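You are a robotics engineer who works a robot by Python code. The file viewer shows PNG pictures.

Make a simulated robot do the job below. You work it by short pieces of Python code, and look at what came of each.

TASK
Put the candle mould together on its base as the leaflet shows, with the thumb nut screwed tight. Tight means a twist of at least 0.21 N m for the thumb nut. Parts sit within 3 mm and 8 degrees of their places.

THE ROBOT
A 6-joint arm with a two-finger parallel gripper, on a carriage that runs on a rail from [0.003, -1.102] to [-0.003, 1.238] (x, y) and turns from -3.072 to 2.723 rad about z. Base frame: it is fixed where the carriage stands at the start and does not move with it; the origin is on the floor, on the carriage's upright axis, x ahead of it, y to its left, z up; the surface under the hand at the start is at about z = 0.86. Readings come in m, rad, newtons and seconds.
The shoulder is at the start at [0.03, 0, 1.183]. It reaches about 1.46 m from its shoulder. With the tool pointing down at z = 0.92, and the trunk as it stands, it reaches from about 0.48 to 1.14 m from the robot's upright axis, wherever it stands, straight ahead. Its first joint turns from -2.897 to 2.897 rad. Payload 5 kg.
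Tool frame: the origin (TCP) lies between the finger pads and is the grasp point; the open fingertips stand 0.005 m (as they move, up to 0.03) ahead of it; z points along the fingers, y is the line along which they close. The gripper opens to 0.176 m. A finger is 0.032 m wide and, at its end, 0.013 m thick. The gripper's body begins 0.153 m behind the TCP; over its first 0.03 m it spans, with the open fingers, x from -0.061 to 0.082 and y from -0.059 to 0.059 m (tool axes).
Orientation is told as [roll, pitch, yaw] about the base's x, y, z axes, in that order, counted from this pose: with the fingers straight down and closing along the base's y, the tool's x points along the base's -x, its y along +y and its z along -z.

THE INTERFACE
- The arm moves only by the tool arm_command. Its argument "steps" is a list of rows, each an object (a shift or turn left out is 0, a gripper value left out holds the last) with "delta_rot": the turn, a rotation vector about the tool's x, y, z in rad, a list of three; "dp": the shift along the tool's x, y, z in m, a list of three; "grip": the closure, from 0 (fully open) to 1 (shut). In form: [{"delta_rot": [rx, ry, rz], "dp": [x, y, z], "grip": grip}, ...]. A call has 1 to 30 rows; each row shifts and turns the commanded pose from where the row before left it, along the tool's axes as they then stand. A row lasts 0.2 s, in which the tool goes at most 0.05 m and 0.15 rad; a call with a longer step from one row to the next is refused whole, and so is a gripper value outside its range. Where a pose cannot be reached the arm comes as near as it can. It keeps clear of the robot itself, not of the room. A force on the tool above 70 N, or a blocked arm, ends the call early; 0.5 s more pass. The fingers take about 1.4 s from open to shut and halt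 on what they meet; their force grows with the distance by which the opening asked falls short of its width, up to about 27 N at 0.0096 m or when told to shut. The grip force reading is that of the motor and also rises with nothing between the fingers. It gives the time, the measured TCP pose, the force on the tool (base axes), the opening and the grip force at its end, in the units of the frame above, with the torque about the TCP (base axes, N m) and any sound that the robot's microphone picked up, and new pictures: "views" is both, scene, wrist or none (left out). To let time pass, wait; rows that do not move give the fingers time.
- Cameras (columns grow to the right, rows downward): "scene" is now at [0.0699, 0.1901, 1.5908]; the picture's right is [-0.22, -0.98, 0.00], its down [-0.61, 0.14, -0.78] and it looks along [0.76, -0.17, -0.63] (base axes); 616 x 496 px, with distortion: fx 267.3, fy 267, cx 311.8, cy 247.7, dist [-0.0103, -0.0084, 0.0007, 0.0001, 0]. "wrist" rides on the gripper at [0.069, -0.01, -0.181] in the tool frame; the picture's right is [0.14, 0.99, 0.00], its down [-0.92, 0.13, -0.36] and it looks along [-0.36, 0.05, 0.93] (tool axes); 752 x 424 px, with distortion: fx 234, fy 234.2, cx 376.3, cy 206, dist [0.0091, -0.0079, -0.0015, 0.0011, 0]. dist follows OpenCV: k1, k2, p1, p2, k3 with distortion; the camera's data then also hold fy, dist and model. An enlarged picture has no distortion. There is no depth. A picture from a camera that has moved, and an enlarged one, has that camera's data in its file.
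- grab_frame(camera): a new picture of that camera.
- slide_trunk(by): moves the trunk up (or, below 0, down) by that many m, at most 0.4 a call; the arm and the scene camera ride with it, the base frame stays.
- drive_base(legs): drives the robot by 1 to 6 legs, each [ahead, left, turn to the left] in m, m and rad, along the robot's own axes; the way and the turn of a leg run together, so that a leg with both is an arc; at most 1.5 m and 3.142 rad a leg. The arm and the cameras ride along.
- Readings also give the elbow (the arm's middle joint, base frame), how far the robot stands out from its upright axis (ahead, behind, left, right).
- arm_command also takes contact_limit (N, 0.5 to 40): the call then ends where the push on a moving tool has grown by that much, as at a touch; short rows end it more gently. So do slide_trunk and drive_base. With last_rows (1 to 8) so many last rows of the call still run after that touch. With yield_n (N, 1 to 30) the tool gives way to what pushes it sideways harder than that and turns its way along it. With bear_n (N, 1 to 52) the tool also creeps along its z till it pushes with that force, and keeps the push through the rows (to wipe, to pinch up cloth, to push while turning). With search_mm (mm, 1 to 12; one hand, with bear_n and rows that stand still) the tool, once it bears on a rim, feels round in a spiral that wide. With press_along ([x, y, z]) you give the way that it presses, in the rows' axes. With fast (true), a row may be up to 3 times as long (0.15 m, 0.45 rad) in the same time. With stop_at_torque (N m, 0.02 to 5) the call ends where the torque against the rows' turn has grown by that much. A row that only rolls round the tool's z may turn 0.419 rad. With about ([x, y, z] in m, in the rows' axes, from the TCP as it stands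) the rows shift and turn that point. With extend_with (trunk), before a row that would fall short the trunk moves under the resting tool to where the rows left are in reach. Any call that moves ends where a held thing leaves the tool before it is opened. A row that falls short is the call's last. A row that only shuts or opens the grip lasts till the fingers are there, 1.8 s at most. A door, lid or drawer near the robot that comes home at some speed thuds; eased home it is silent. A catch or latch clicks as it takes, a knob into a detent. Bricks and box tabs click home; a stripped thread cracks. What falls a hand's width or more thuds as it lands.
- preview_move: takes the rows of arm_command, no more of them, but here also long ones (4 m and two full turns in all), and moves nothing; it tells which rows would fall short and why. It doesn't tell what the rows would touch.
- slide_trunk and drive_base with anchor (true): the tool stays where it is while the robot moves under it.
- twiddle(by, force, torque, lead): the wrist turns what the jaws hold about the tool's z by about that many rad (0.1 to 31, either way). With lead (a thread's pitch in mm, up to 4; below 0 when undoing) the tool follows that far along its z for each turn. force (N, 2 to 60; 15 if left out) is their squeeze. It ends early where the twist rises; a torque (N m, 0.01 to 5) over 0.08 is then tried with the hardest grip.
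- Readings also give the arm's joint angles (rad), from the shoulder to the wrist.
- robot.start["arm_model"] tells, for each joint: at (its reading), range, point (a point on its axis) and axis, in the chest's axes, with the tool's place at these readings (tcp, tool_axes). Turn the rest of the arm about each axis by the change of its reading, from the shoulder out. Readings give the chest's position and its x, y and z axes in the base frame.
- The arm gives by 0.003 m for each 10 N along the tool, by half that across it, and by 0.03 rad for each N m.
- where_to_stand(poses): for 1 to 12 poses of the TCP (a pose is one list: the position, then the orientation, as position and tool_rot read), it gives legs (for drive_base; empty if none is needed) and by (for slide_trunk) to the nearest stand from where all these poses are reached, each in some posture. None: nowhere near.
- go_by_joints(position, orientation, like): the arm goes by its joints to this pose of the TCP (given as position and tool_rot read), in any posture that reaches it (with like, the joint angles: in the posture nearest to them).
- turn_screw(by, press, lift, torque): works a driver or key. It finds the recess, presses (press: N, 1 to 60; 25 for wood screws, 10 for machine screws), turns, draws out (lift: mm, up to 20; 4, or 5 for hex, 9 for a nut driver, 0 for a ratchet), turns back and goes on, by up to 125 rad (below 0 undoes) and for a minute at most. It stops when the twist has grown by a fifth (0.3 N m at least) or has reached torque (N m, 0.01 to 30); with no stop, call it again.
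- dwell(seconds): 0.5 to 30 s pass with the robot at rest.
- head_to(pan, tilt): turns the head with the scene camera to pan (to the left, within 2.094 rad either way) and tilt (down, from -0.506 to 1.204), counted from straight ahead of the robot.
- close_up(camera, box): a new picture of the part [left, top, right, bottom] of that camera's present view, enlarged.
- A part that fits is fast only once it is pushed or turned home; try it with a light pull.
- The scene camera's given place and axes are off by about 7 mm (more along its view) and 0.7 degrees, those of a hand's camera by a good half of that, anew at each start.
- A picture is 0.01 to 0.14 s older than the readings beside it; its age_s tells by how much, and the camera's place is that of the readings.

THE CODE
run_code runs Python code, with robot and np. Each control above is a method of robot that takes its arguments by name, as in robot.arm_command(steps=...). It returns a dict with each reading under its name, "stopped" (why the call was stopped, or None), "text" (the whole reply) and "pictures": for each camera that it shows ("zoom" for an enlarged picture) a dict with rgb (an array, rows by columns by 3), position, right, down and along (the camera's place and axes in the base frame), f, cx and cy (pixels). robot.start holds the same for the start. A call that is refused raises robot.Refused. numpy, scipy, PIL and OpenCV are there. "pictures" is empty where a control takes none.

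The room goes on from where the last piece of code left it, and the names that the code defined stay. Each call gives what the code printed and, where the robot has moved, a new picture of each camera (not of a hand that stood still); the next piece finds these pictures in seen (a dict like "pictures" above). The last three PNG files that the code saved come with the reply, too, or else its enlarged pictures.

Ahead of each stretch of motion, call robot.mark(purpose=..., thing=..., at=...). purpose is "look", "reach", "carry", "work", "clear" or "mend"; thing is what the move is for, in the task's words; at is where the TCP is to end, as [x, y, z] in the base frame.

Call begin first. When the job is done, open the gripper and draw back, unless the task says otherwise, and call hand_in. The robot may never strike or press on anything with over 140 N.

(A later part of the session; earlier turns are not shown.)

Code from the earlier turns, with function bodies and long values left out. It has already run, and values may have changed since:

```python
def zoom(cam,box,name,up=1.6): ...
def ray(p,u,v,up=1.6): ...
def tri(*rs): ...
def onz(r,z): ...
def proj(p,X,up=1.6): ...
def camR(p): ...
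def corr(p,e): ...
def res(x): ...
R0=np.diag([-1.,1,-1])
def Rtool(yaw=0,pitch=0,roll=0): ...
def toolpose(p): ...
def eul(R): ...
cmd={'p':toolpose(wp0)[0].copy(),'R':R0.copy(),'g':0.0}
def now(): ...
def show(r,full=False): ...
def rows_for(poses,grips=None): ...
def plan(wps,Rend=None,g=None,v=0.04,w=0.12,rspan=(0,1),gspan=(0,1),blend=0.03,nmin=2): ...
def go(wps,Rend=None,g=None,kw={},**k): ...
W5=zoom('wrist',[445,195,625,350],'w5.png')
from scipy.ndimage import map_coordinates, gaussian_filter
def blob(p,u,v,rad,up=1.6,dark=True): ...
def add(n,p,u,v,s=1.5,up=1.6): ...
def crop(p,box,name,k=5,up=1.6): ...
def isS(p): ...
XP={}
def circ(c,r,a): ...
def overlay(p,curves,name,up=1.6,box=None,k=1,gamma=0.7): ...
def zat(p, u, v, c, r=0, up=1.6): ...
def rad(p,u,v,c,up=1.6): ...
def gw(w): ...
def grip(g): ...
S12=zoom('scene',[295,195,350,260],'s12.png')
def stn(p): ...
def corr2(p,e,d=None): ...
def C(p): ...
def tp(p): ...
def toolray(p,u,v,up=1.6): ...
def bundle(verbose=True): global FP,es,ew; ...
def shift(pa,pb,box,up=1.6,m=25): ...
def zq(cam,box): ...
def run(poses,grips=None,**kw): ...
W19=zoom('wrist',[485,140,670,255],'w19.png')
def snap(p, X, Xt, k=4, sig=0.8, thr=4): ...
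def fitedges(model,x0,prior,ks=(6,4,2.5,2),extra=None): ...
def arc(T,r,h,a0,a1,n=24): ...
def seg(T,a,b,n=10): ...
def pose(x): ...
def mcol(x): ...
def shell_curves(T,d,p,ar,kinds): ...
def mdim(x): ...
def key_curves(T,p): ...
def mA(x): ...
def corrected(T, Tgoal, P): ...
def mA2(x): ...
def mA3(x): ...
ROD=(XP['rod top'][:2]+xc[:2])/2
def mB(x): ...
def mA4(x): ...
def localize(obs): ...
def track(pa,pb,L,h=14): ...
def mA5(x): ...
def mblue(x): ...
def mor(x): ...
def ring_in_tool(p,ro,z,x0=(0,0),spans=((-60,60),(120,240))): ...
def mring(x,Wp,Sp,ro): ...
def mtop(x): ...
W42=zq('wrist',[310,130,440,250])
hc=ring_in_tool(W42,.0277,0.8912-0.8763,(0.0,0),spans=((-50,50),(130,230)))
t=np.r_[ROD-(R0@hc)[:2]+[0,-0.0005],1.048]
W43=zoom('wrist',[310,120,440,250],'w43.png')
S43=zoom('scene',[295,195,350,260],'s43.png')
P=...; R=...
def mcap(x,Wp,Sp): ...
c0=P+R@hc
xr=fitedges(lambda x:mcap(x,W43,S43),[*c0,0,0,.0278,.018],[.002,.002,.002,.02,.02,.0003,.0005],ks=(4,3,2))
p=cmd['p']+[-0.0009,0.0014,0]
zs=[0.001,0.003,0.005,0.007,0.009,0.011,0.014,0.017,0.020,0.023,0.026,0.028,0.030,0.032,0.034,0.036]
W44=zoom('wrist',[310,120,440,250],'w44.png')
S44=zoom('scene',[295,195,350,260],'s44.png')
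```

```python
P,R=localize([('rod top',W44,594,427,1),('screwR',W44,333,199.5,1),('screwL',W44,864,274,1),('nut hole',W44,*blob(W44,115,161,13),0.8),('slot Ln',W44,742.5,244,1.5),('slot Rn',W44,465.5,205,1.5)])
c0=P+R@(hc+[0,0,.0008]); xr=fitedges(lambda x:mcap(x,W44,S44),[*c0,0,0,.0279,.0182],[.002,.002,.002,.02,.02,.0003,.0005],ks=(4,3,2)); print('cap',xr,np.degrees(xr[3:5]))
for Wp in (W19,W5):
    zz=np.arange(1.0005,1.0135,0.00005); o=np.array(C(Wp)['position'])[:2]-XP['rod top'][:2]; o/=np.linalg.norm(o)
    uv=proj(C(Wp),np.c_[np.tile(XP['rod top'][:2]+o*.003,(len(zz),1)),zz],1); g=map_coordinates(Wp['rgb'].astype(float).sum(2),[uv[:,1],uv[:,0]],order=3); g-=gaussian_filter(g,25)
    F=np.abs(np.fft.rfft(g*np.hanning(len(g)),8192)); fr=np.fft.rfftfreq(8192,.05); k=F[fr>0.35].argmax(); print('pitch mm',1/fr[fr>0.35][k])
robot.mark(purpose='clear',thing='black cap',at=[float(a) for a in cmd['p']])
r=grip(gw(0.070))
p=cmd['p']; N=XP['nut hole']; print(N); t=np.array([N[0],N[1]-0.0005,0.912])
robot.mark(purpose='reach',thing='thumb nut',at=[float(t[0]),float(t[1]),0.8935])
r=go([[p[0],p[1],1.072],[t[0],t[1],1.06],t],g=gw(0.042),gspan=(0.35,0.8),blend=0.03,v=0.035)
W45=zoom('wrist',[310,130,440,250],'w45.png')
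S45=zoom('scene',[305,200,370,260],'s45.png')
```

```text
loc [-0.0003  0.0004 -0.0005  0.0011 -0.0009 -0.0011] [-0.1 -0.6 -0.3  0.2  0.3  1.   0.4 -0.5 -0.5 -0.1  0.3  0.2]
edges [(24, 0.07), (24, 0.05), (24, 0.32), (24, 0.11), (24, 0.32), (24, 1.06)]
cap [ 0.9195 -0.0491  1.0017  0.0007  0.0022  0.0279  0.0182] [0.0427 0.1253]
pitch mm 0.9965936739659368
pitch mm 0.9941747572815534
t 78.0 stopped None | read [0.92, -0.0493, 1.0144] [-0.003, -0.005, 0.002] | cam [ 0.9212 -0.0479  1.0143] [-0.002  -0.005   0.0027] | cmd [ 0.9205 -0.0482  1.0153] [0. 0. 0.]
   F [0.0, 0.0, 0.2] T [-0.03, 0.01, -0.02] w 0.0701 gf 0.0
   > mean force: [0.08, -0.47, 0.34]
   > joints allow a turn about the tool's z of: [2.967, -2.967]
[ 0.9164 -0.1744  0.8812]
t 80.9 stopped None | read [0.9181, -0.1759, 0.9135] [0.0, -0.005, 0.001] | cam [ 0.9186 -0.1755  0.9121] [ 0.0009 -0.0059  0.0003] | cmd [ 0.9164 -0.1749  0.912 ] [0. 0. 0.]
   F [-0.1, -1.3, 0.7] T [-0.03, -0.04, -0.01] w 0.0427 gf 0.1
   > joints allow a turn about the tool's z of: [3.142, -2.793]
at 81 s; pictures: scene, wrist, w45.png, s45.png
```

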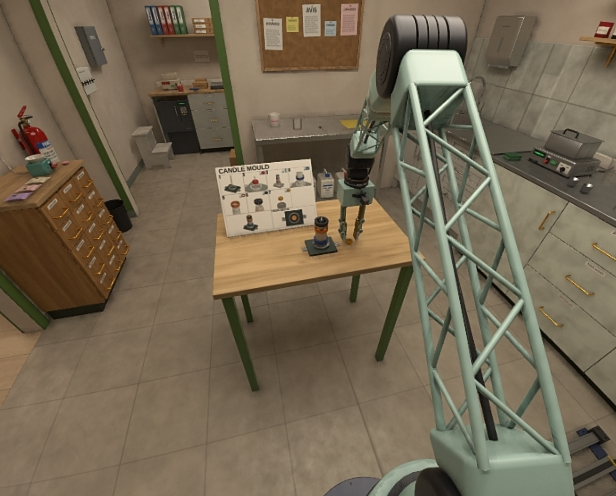

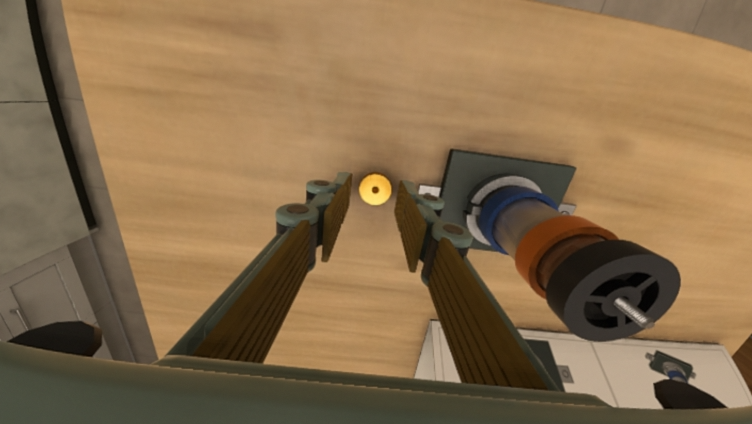

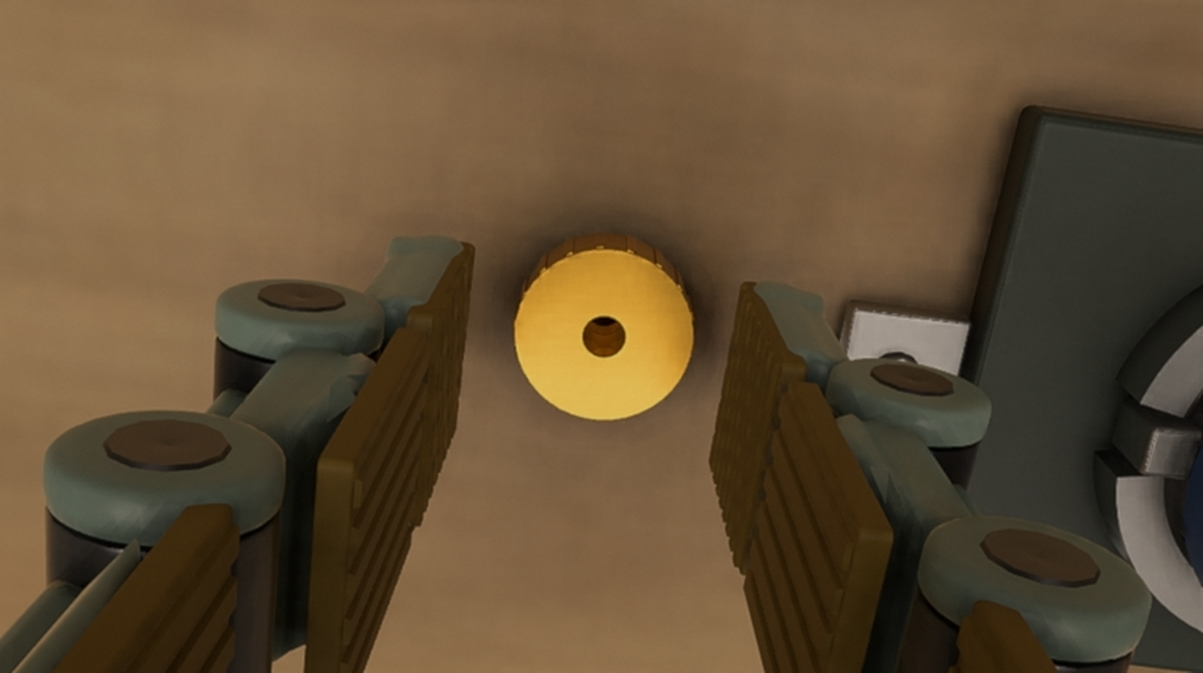

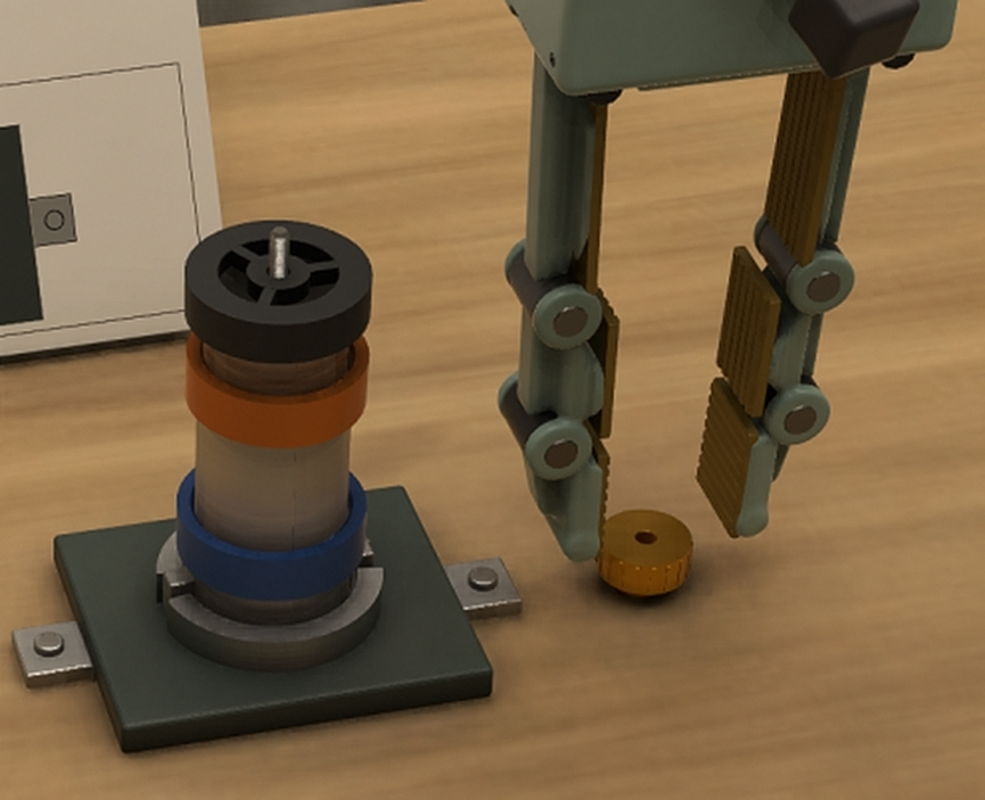

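```python
bn=(604,336.5)
P,R=localize([('nut hole',W45,*bn,0.8),('corner nearR',W45,1042,114,3)])
print(P,eul(R),R.T@(XP['nut hole']-P),XP['nut hole']-P)
# finger hubs give the tool's middle plane in this picture
for nm,z,uvs in[('hub1',-0.0201,[(301,297),(911,378.5)]),('hub2',-0.0706,[(167,443),(1040,557)])]:
    q=[onz(toolray(W45,*uv),z) for uv in uvs]; print(nm,q,(q[0]+q[1])/2)
```

```text
loc [-0.0007 -0.0001 -0.     -0.      0.0001  0.0002] [-0.   0.   0.2 -0.8]
[ 0.9179 -0.1756  0.9121] [ 0.0009 -0.0057  0.0005] [0.0017 0.0011 0.0309] [-0.0015  0.0011 -0.0309]
hub1 [array([ 0.0172, -0.0392, -0.0201]), array([ 0.0174,  0.0389, -0.0201])] [ 0.0173 -0.0002 -0.0201]
hub2 [array([ 0.0177, -0.0402, -0.0706]), array([ 0.0176,  0.0399, -0.0706])] [ 0.0177 -0.0001 -0.0706]
at 81 s; pictures: none, as the robot has not moved
```

```python
t=cmd['p']+[-0.0016,0.0011,0]; t[2]=0.894
r=go([t],Rend=Rtool(0,0.003),v=0.008)
W46=zoom('wrist',[310,130,440,250],'w46.png')
b=blob(W46,597,368,22); P,R=tp(W46); print(b,onz(toolray(W46,*b),(P[2]+r['position'][2])/2-0.8812))
```

```text
t 82.2 stopped None | read [0.916, -0.1751, 0.8947] [0.002, 0.005, -0.001] | cam [ 0.9157 -0.1743  0.8939] [0.0018 0.0041 0.001 ] | cmd [ 0.9148 -0.1738  0.894 ] [0.    0.003 0.   ]
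   F [-1.1, -0.7, -0.4] T [0.06, 0.01, 0.01] w 0.0425 gf 0.1
   > joints allow a turn about the tool's z of: [3.142, -2.793]
(np.float64(594.0234477515277), np.float64(382.4424492439389)) [-0.0004 -0.0001  0.0131]
at 82 s; pictures: scene, wrist, w46.png
```

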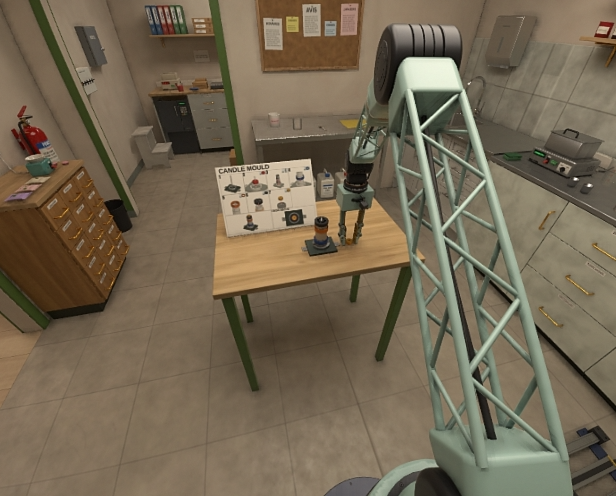

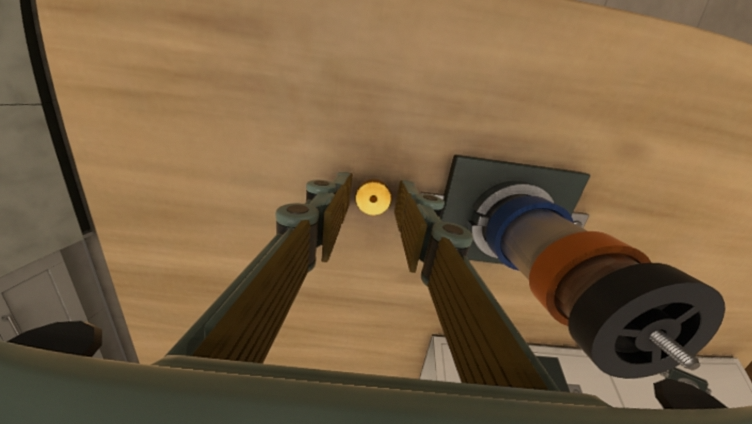

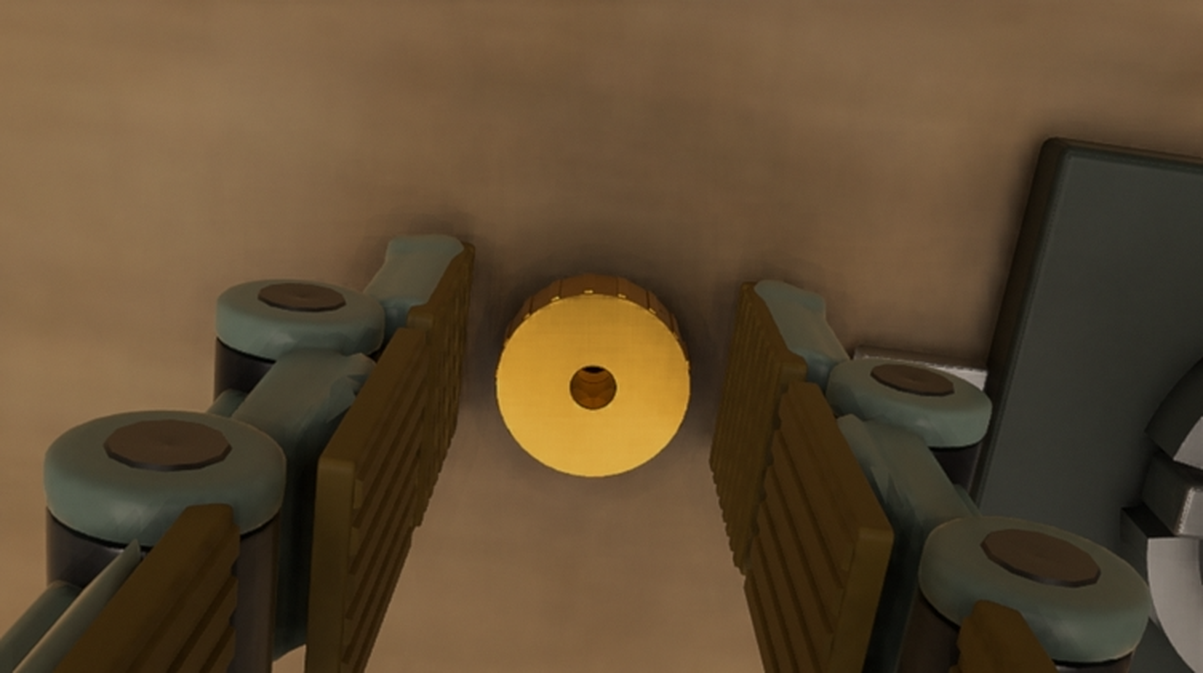

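```python
b=blob(W46,593,387.5,22); h=onz(toolray(W46,*b),0.0131); print(b,h)
p=cmd['p']+(cmd['R']@h)*[1,0,0]*0.9
r=run([(p,cmd['R']),(p,cmd['R']),(p,cmd['R'])],[None,None,gw(0.021)])
W47=zoom('wrist',[310,130,440,250],'w47.png')
b=blob(W47,594,382,22); hn=onz(toolray(W47,*b),0.0131); print(b,hn)
```

```text
(np.float64(592.6921721960704), np.float64(387.4188570313145)) [-0.0012 -0.0002  0.0131]
t 83.6 stopped None | read [0.917, -0.1741, 0.894] [0.004, 0.005, -0.001] | cam [ 0.9165 -0.174   0.8942] [0.0027 0.0036 0.0017] | cmd [ 0.9159 -0.1738  0.894 ] [0.    0.003 0.   ]
   F [0.5, 0.4, -0.6] T [0.0, 0.01, -0.02] w 0.0299 gf 22.2
   > mean force: [-0.09, -0.1, 0.39]
   > joints allow a turn about the tool's z of: [3.142, -2.793]
(np.float64(594.6228459798479), np.float64(379.2880763694459)) [ 0.0001 -0.0001  0.0131]
at 84 s; pictures: scene, wrist, w47.png
```

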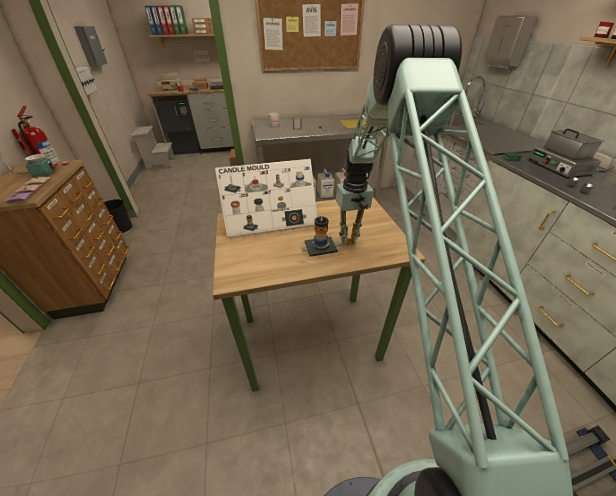

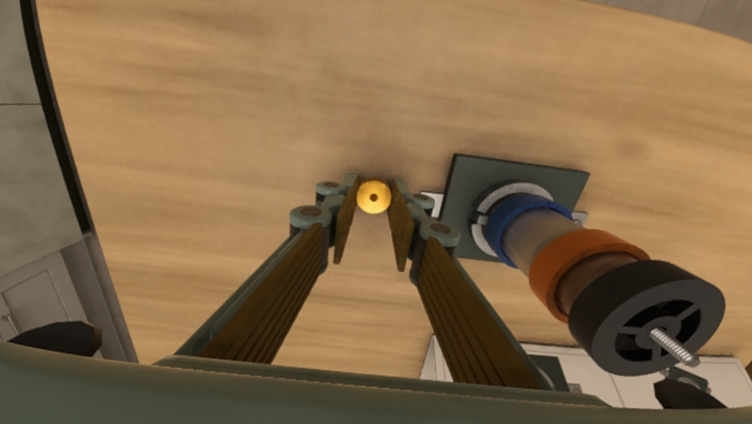

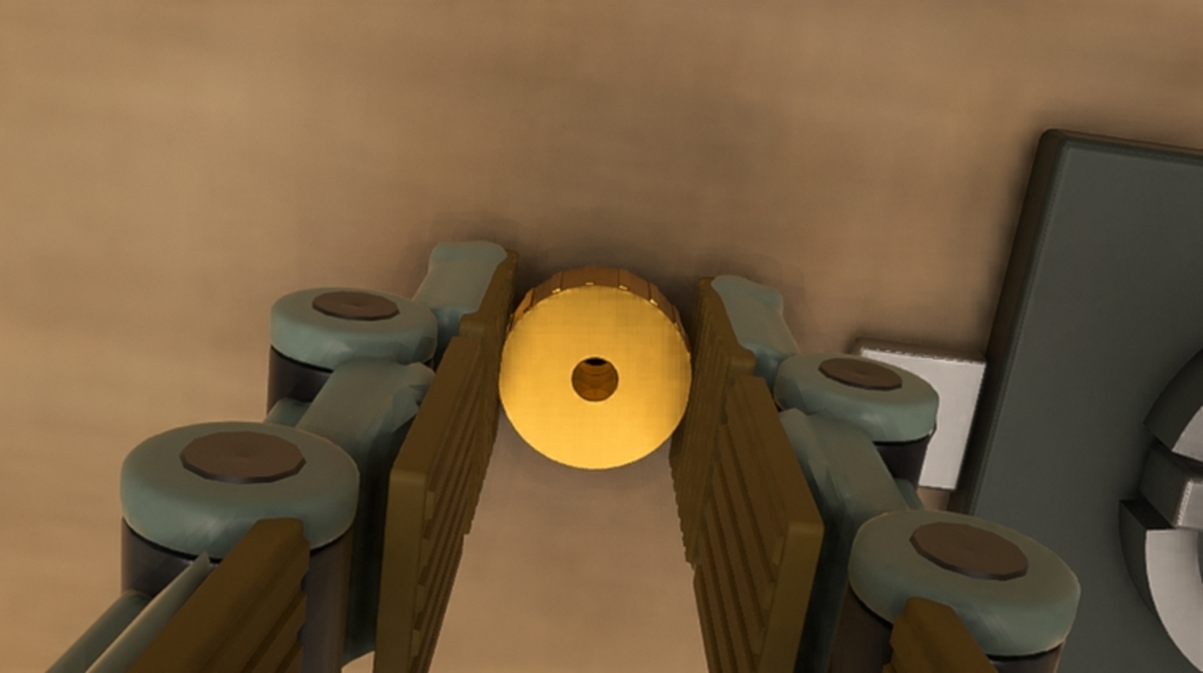

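```python
p=cmd['p']; t=np.array([0.9196,-0.0483,1.052])
robot.mark(purpose='carry',thing='thumb nut',at=[0.9198,-0.0491,1.043])
r=go([[p[0],p[1],1.075],[t[0],t[1],1.072],t],Rend=Rtool(0,0.001),blend=0.04)
W48=zoom('wrist',[310,120,440,250],'w48.png')
S48=zoom('scene',[295,195,350,260],'s48.png')
```

```text
t 86.1 stopped None | read [0.9176, -0.0481, 1.0491] [0.004, 0.005, -0.001] | cam [ 0.9184 -0.0476  1.0494] [ 0.0062  0.0027 -0.0002] | cmd [ 0.9196 -0.0483  1.052 ] [0.    0.001 0.   ]
   F [-1.1, -0.3, -1.1] T [0.0, -0.03, 0.02] w 0.0299 gf 21.6
   > joints allow a turn about the tool's z of: [2.967, -2.967]
at 86 s; pictures: scene, wrist, w48.png, s48.png
```

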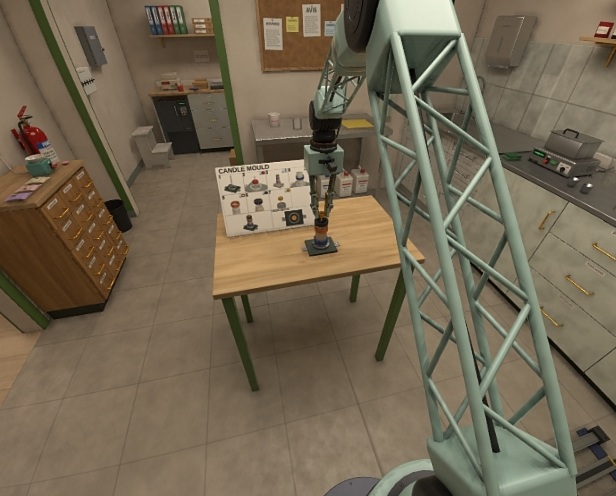

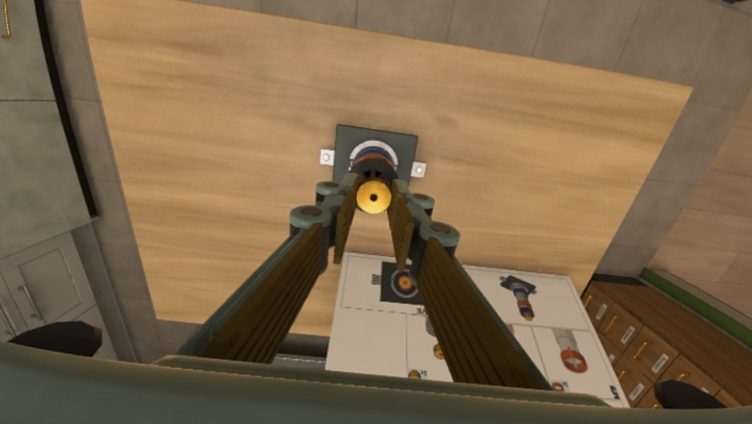

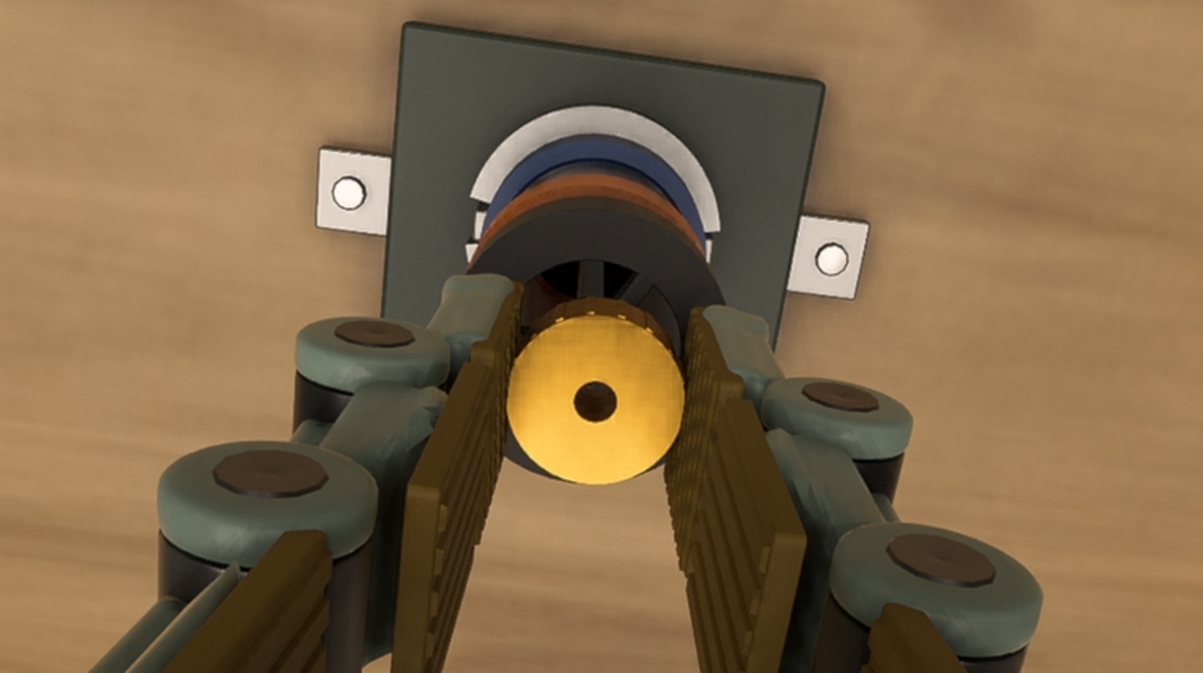

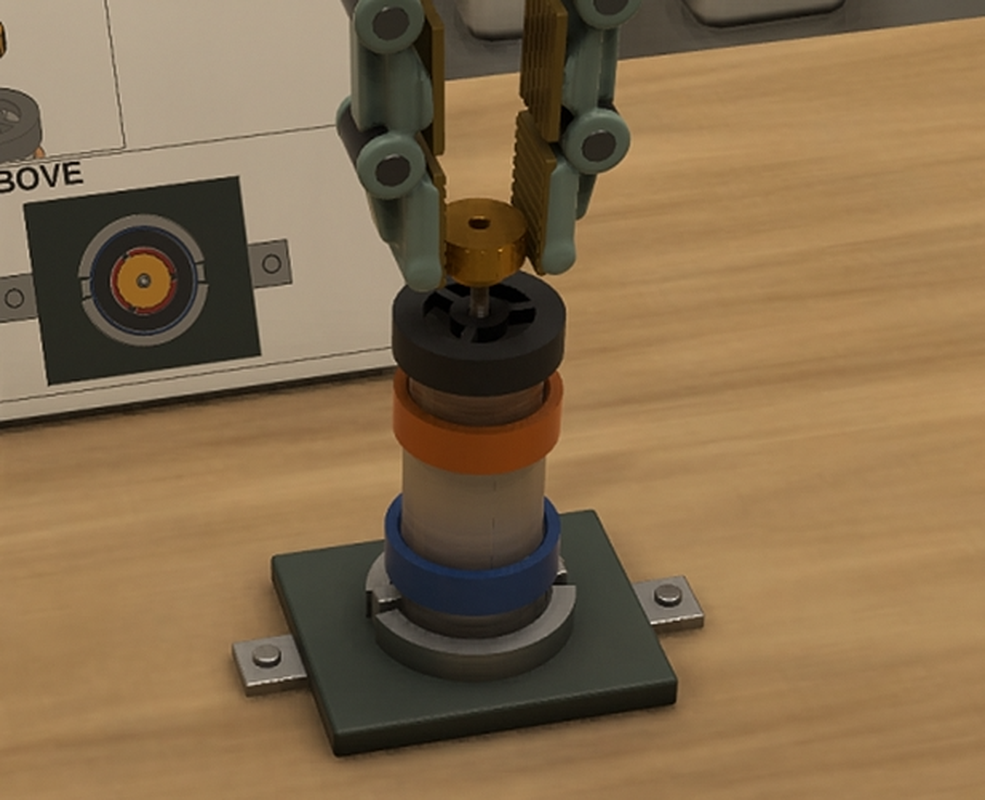

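```python
P,R=localize([('screwR',W48,348.5,193,1),('screwL',W48,832,259.5,1),('slot Ln',W48,721,231.5,1.5),('slot Rn',W48,469.5,196.5,1.5),('corner nearL',W48,823,85,2.5),('corner nearR',W48,406,26,2.5)])
bw=blob(W48,595,402,21); X,e=tri(ray(C(W48),*bw),ray(C(S48),479.5,222.5)); print(X,e,P+R@hn,P,eul(R),XP['rod top'])
def mnut(x,Wp,Sp):
    T=pose([*x[:3],0,0,0]); return [(Wp,*arc(T,x[3],0,-60,60)),(Wp,*arc(T,x[3],0,120,240)),(Wp,*arc(T,x[4],0,0,345)),(Sp,*arc(T,x[3],0,-50,30))]
xn=fitedges(lambda x:mnut(x,W48,S48),[*X,.015,.0036],[.002,.002,.002,.0003,.0005],ks=(3,2)); print(xn)
print('axis at nut bottom',P+R@[hn[0],hn[1],.0306]-XP['rod top'])
```

```text
loc [-0.0006 -0.0006 -0.0001 -0.0006  0.0005  0.0003] [ 0.3  0.5 -0.2 -0.1 -0.8 -0.6  0.7  0.4  0.3  0.  -1.3 -1.6]
[ 0.9178 -0.0479  1.0361] [0.4, 0.4] [ 0.9177 -0.0482  1.0361] [ 0.9178 -0.0482  1.0492] [0.0056 0.0031 0.0001] [ 0.9201 -0.0492  1.0149]
edges [(24, 0.09), (22, 0.13), (24, 0.03), (24, 0.37)]
[ 0.9178 -0.0482  1.0359  0.015   0.0036]
axis at nut bottom [-0.0024  0.0011  0.0037]
at 86 s; pictures: none, as the robot has not moved
```

```python
p=cmd['p']+[0.0020,-0.0010,0]; Rn=Rtool(0,0.0,-0.003)
robot.mark(purpose='carry',thing='thumb nut',at=[0.9198,-0.0491,1.04])
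zs=[0.0003,0.001,0.002,0.003,0.0045,0.006,0.0075,0.009,0.0105,0.012,0.0135,0.015,0.0165,0.018]
r=run([(p+[0,0,-z],Rn) for z in zs],contact_limit=5)
W49=zoom('wrist',[310,120,440,250],'w49.png')
S49=zoom('scene',[305,200,340,235],'s49.png')
```

```text
t 88.6 stopped stopped in row 10: the force on the tool changed by as much as was asked; the commanded pose now lies on the row's line, as far along as the tool got | read [0.9227, -0.0505, 1.0443] [0.001, -0.002, -0.001] | cam [ 0.9214 -0.0493  1.0457] [ 0.0009 -0.0035  0.0014] | cmd [ 0.9216 -0.0493  1.045 ] [-0.003  0.     0.   ]
   F [-0.2, 0.3, -0.6] T [0.03, 0.02, 0.0] w 0.0291 gf 21.2
   > joints allow a turn about the tool's z of: [2.967, -2.967]
   > stopped in row 10: the force on the tool changed by as much as was asked; the commanded pose now lies on the row's line, as far along as the tool got
at 89 s; pictures: scene, wrist, w49.png, s49.png
```

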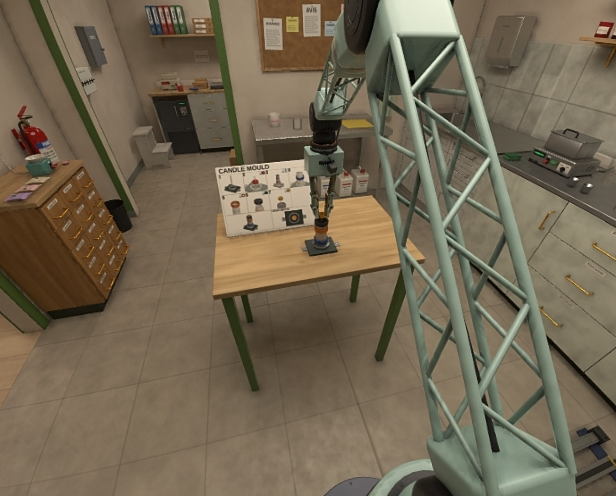

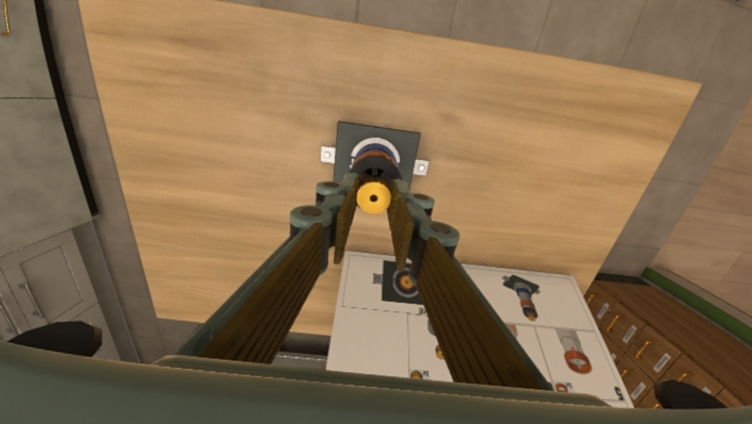

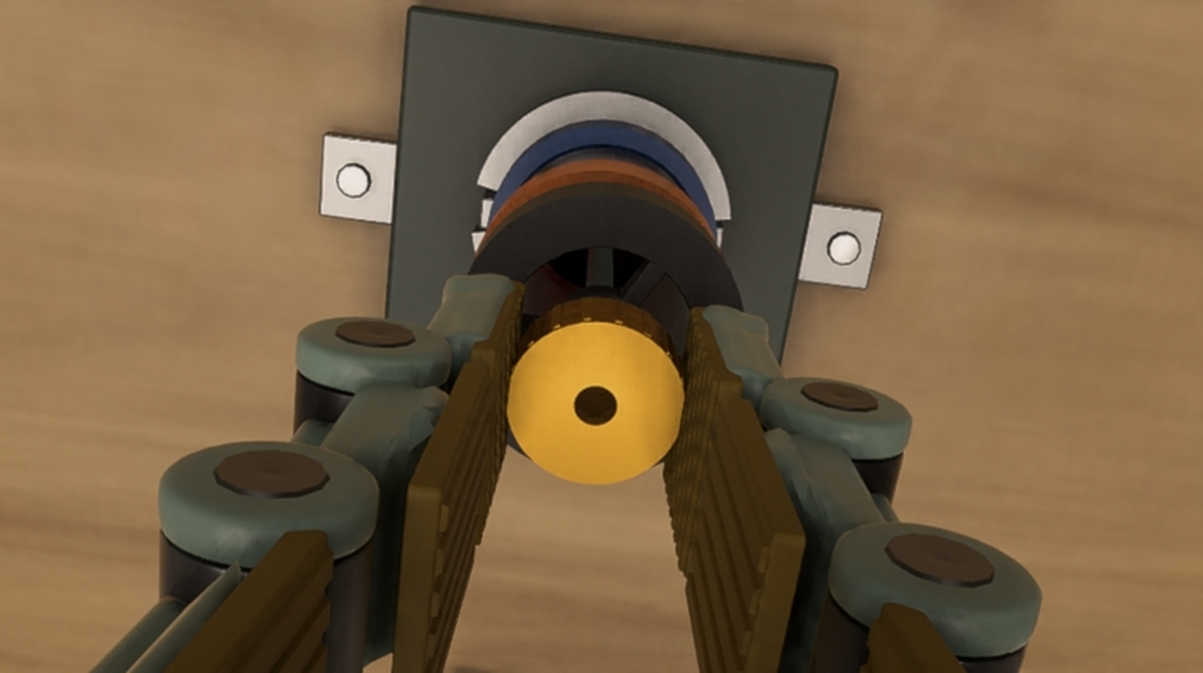

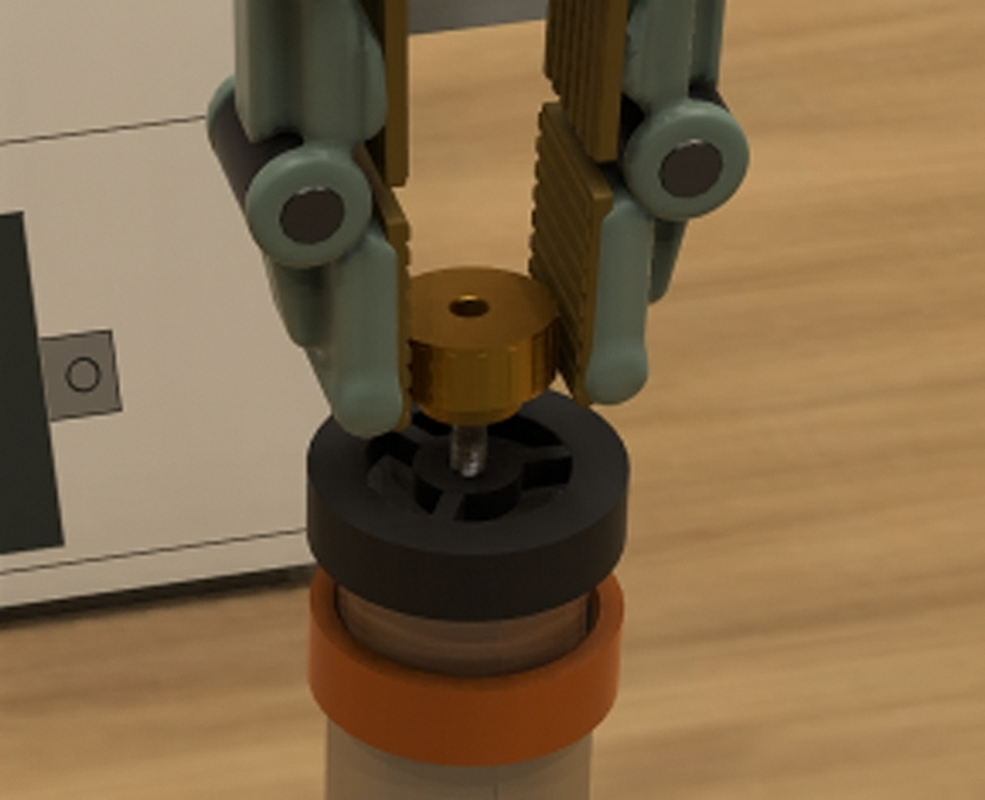

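```python
P,R=localize(track(W48,W49,[('screwR',348.5,193,1),('screwL',832,259.5,1)])+[('slot Ln',W49,731.5,219,1.5),('slot Rn',W49,476.5,184,1.5)])
print(P,eul(R))
bw=blob(W49,595.5,406,21); X,e=tri(ray(C(W49),*bw),ray(C(S49),468.5,306)); print(X,e)
def mnut2(x,Wp,Sp):
    T=pose([*x[:5],0]); return [(Wp,*arc(T,.015,0,-60,60)),(Wp,*arc(T,.015,0,120,240)),(Wp,*arc(T,.0036,0,0,345)),(Wp,*arc(T,.015,-x[5],140,220)),(Sp,*arc(T,.015,0,-50,30)),(Sp,*arc(T,.015,0,120,200)),(Sp,*arc(T,.015,-x[5],120,220))]
x0=fitedges(lambda x:mnut2(x,W48,S48),[*xn[:3],0,0,.012],[.002,.002,.002,.005,.005,.002],ks=(3,2)); print('before',x0,np.degrees(x0[3:5]))
x1=fitedges(lambda x:mnut2(x,W49,S49),[*X,0,0.05,x0[5]],[.002,.002,.002,.02,.1,.0002],ks=(4,3,2)); print('now',x1,np.degrees(x1[3:5]))
T=pose([*x1[:5],0]); print('bottom',T[0]+T[1]@[0,0,-.018])
overlay(W49,[X for p,X,_ in mnut2(x1,W49,S49) if p is W49],'o1.png',box=(490,270,700,500),k=3); overlay(S49,[X for p,X,_ in mnut2(x1,W49,S49) if p is S49],'o2.png',box=(370,240,600,500),k=3)
```

```text
loc [-0.0001  0.0001 -0.0005  0.0001  0.0001 -0.0001] [ 0.6 -0.  -0.3  0.1 -0.8 -0.2  0.5 -0.1]
[ 0.9213 -0.0492  1.0452] [ 0.0011 -0.0035  0.0013]
[ 0.9221 -0.049   1.0319] [0.2, 0.2]
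edges [(24, 0.1), (22, 0.11), (24, 0.06), (24, 0.22), (24, 0.36), (20, 0.22), (19, 0.12)]
before [ 0.9178 -0.0482  1.036   0.0029  0.0017  0.0118] [0.169  0.0961]
edges [(24, 0.17), (24, 0.13), (24, 0.08), (24, 0.14), (24, 0.08), (20, 0.13), (20, 0.16)]
now [ 0.922  -0.0492  1.0318 -0.006   0.091   0.0119] [-0.3445  5.2144]
bottom [ 0.9204 -0.0493  1.0138]
at 89 s; pictures: o1.png, o2.png
```

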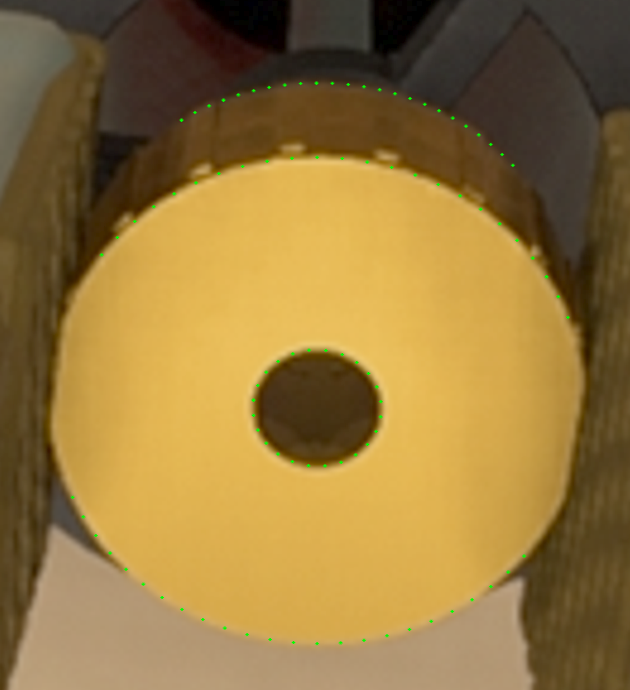

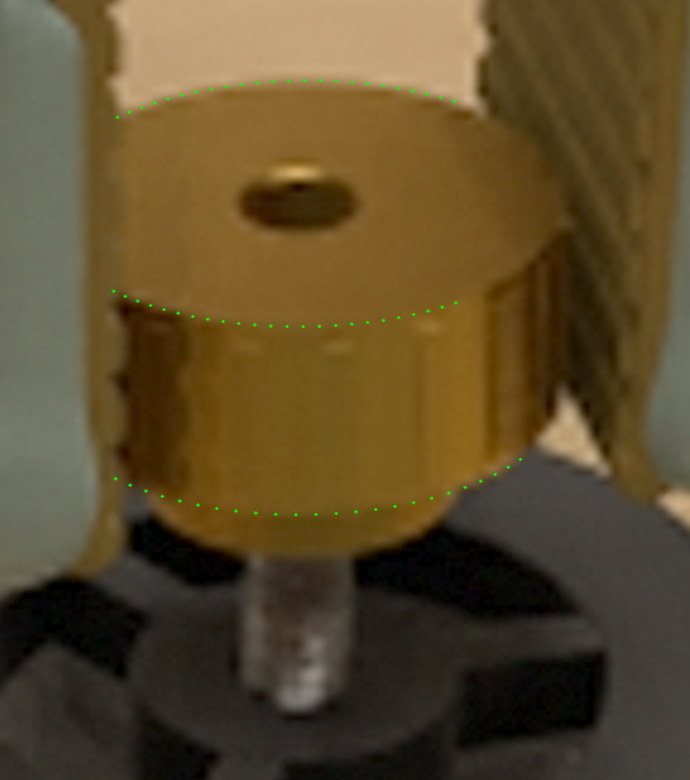

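```python
robot.mark(purpose='carry',thing='thumb nut',at=[0.9198,-0.0491,1.043])
p0=cmd['p'].copy(); Rn=Rtool(0,0.002,-0.003)
r=run([(p0+[-0.0016*a,0,0],Rn) for a in(0.25,0.6,1,1,1,1,1)],bear_n=4)
W50=zoom('wrist',[310,120,440,250],'w50.png')
S50=zoom('scene',[305,200,340,235],'s50.png')
```

```text
t 90.4 stopped None | read [0.9211, -0.0503, 1.0381] [0.001, -0.004, -0.001] | cam [ 0.9208 -0.049   1.0368] [ 0.0023 -0.0041  0.0008] | cmd [ 0.92   -0.0493  1.0375] [-0.003  0.002  0.   ]
   F [1.9, 3.7, 0.3] T [0.2, -0.08, 0.01] w 0.0291 gf 20.7
   > mean force: [1.59, 3.26, 0.08]
   > joints allow a turn about the tool's z of: [2.967, -2.967]
at 90 s; pictures: scene, wrist, w50.png, s50.png
```

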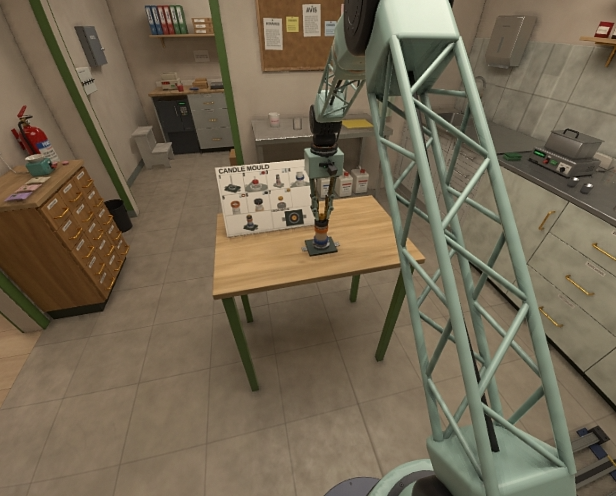

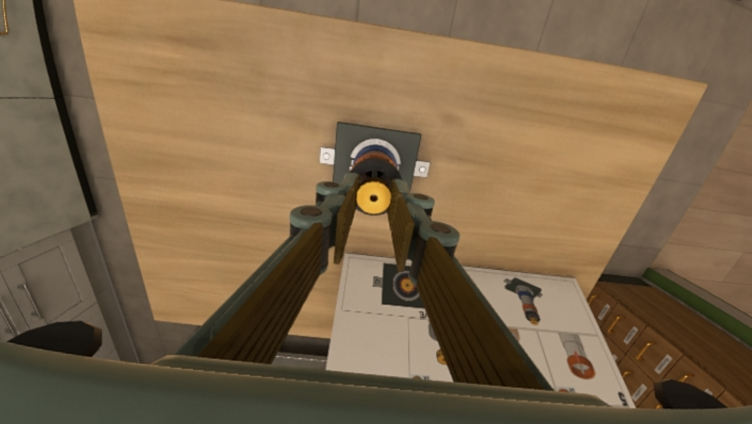

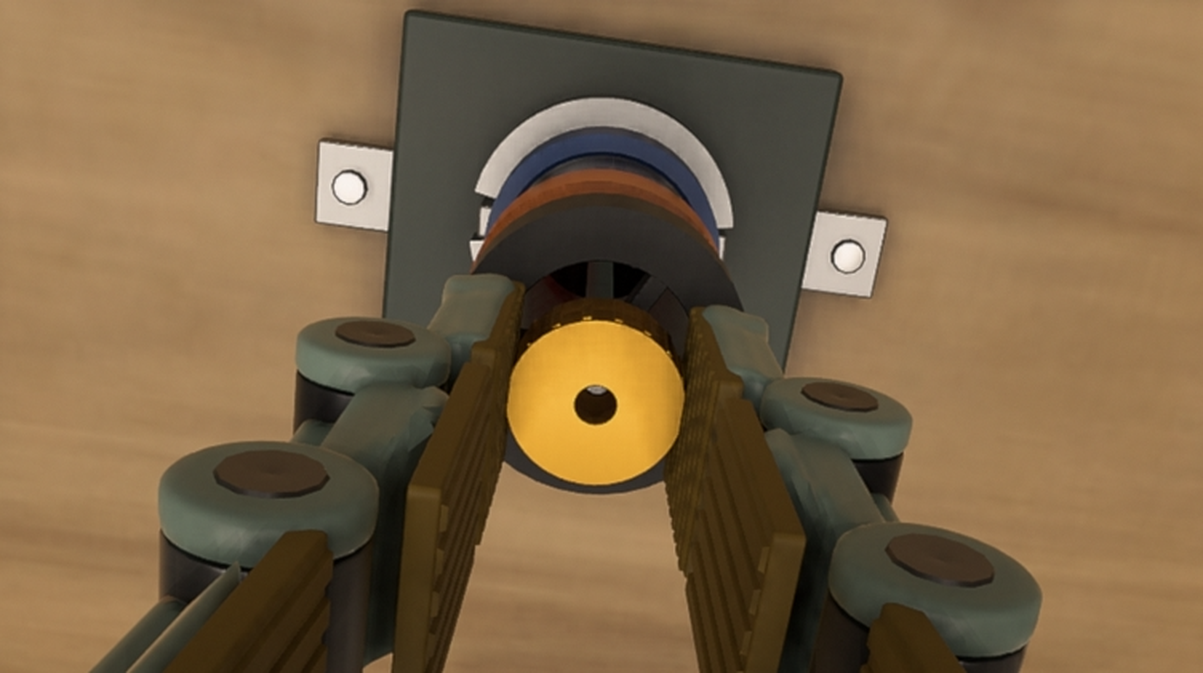

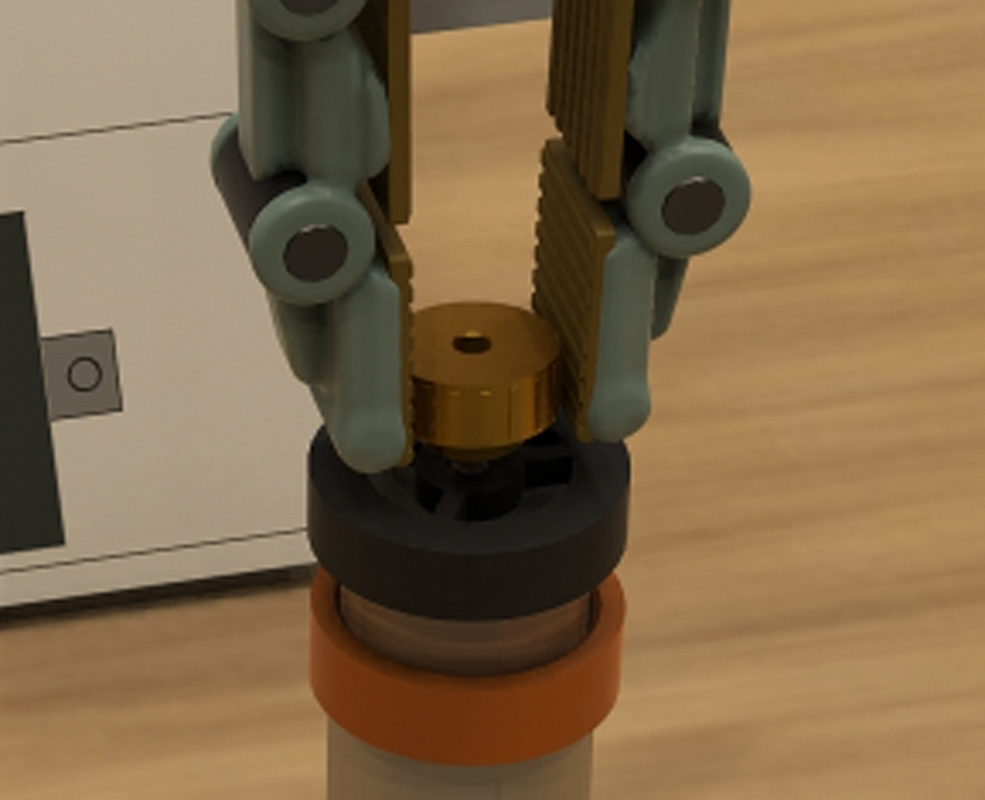

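```python
P,R=localize(track(W49,W50,[('screwR',353,180.5,1),('screwL',844,248,1)])+[('slot Ln',W50,734.5,227,1.5),('slot Rn',W50,474,191,1.5)])
print(P,eul(R))
X,e=tri(ray(C(W50),596,404.5),ray(C(S50),471.5,343)); print(X,e)
x1=fitedges(lambda x:mnut2(x,W50,S50),[*X,0,0.05,x0[5]],[.002,.002,.002,.02,.1,.0002],ks=(4,3,2)); print('now',x1,np.degrees(x1[3:5]))
T=pose([*x1[:5],0]); print('bottom',T[0]+T[1]@[0,0,-.018])
print(r['text'])
Z=zoom('wrist',[352,178,396,218],'z.png',up=1.2)
```

```text
loc [-0.0002 -0.0005  0.0003 -0.0003  0.0001 -0.0001] [-0.6 -0.2  0.7  0.3 -0.8 -0.4  0.3  0.1]
[ 0.9207 -0.0495  1.0371] [ 0.002  -0.004   0.0007]
[ 0.9206 -0.0493  1.0253] [0.1, 0.1]
edges [(24, 0.18), (24, 0.09), (24, 0.23), (23, 0.42), (24, 0.23), (17, 0.18), (23, 0.18)]
now [ 0.9208 -0.0495  1.0253 -0.0044  0.0758  0.0119] [-0.2529  4.3445]
bottom [ 0.9194 -0.0496  1.0073]
t: 90.4
position: [0.9211, -0.0503, 1.0381]
tool_rot: [0.001, -0.004, -0.001]
contact_force: [1.9, 3.7, 0.3]
mean force: [1.59, 3.26, 0.08]
wrist_torque: [0.2, -0.08, 0.01]
width: 0.0291
grip_force: 20.7
joint angles: [0.058, 0.775, 0.0, 1.435, 0.002, 0.929, -0.058]
elbow: [0.5169, -0.0285, 1.6185]
joints allow a turn about the tool's z of: [2.967, -2.967]
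trunk travel left (down, up): [-0.15, 0.2]
robot x, y, heading: [-0.0008, 0.0022, -0.0]
stands out: [0.981, 0.247, 1.468, 1.333]
chest position: [0.0002, 0.0012, 1.1841]
chest axes: [[1.0, 0.0001, 0.0], [-0.0001, 1.0, -0.0001], [0.0, 0.0001, 1.0]]
head pan, tilt: [-0.218, 0.679]
at 90 s; pictures: z.png
```

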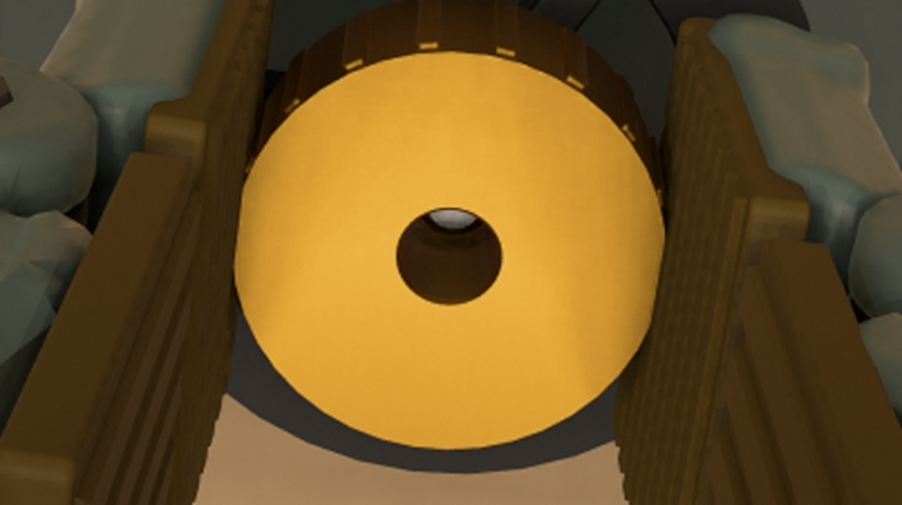

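```python
p0=cmd['p'].copy(); Rn=Rtool(0,0.004,-0.004)
r=run([(p0+np.array([-0.0014,0.0005,0])*a,Rn) for a in(0.3,0.65,1,1,1,1,1)],bear_n=3)
W51=zoom('wrist',[310,120,440,250],'w51.png')
S51=zoom('scene',[305,200,340,235],'s51.png')
```

```text
t 92.1 stopped None | read [0.9203, -0.0485, 1.0365] [-0.004, -0.005, -0.001] | cam [ 0.9194 -0.0483  1.0367] [-0.0036 -0.0044  0.0005] | cmd [ 0.9186 -0.0488  1.0366] [-0.004  0.004  0.   ]
   F [3.6, 2.3, 4.0] T [0.06, -0.11, -0.01] w 0.0291 gf 21.3
   > mean force: [4.39, 2.43, 2.22]
   > joints allow a turn about the tool's z of: [2.967, -2.967]
at 92 s; pictures: scene, wrist, w51.png, s51.png
```

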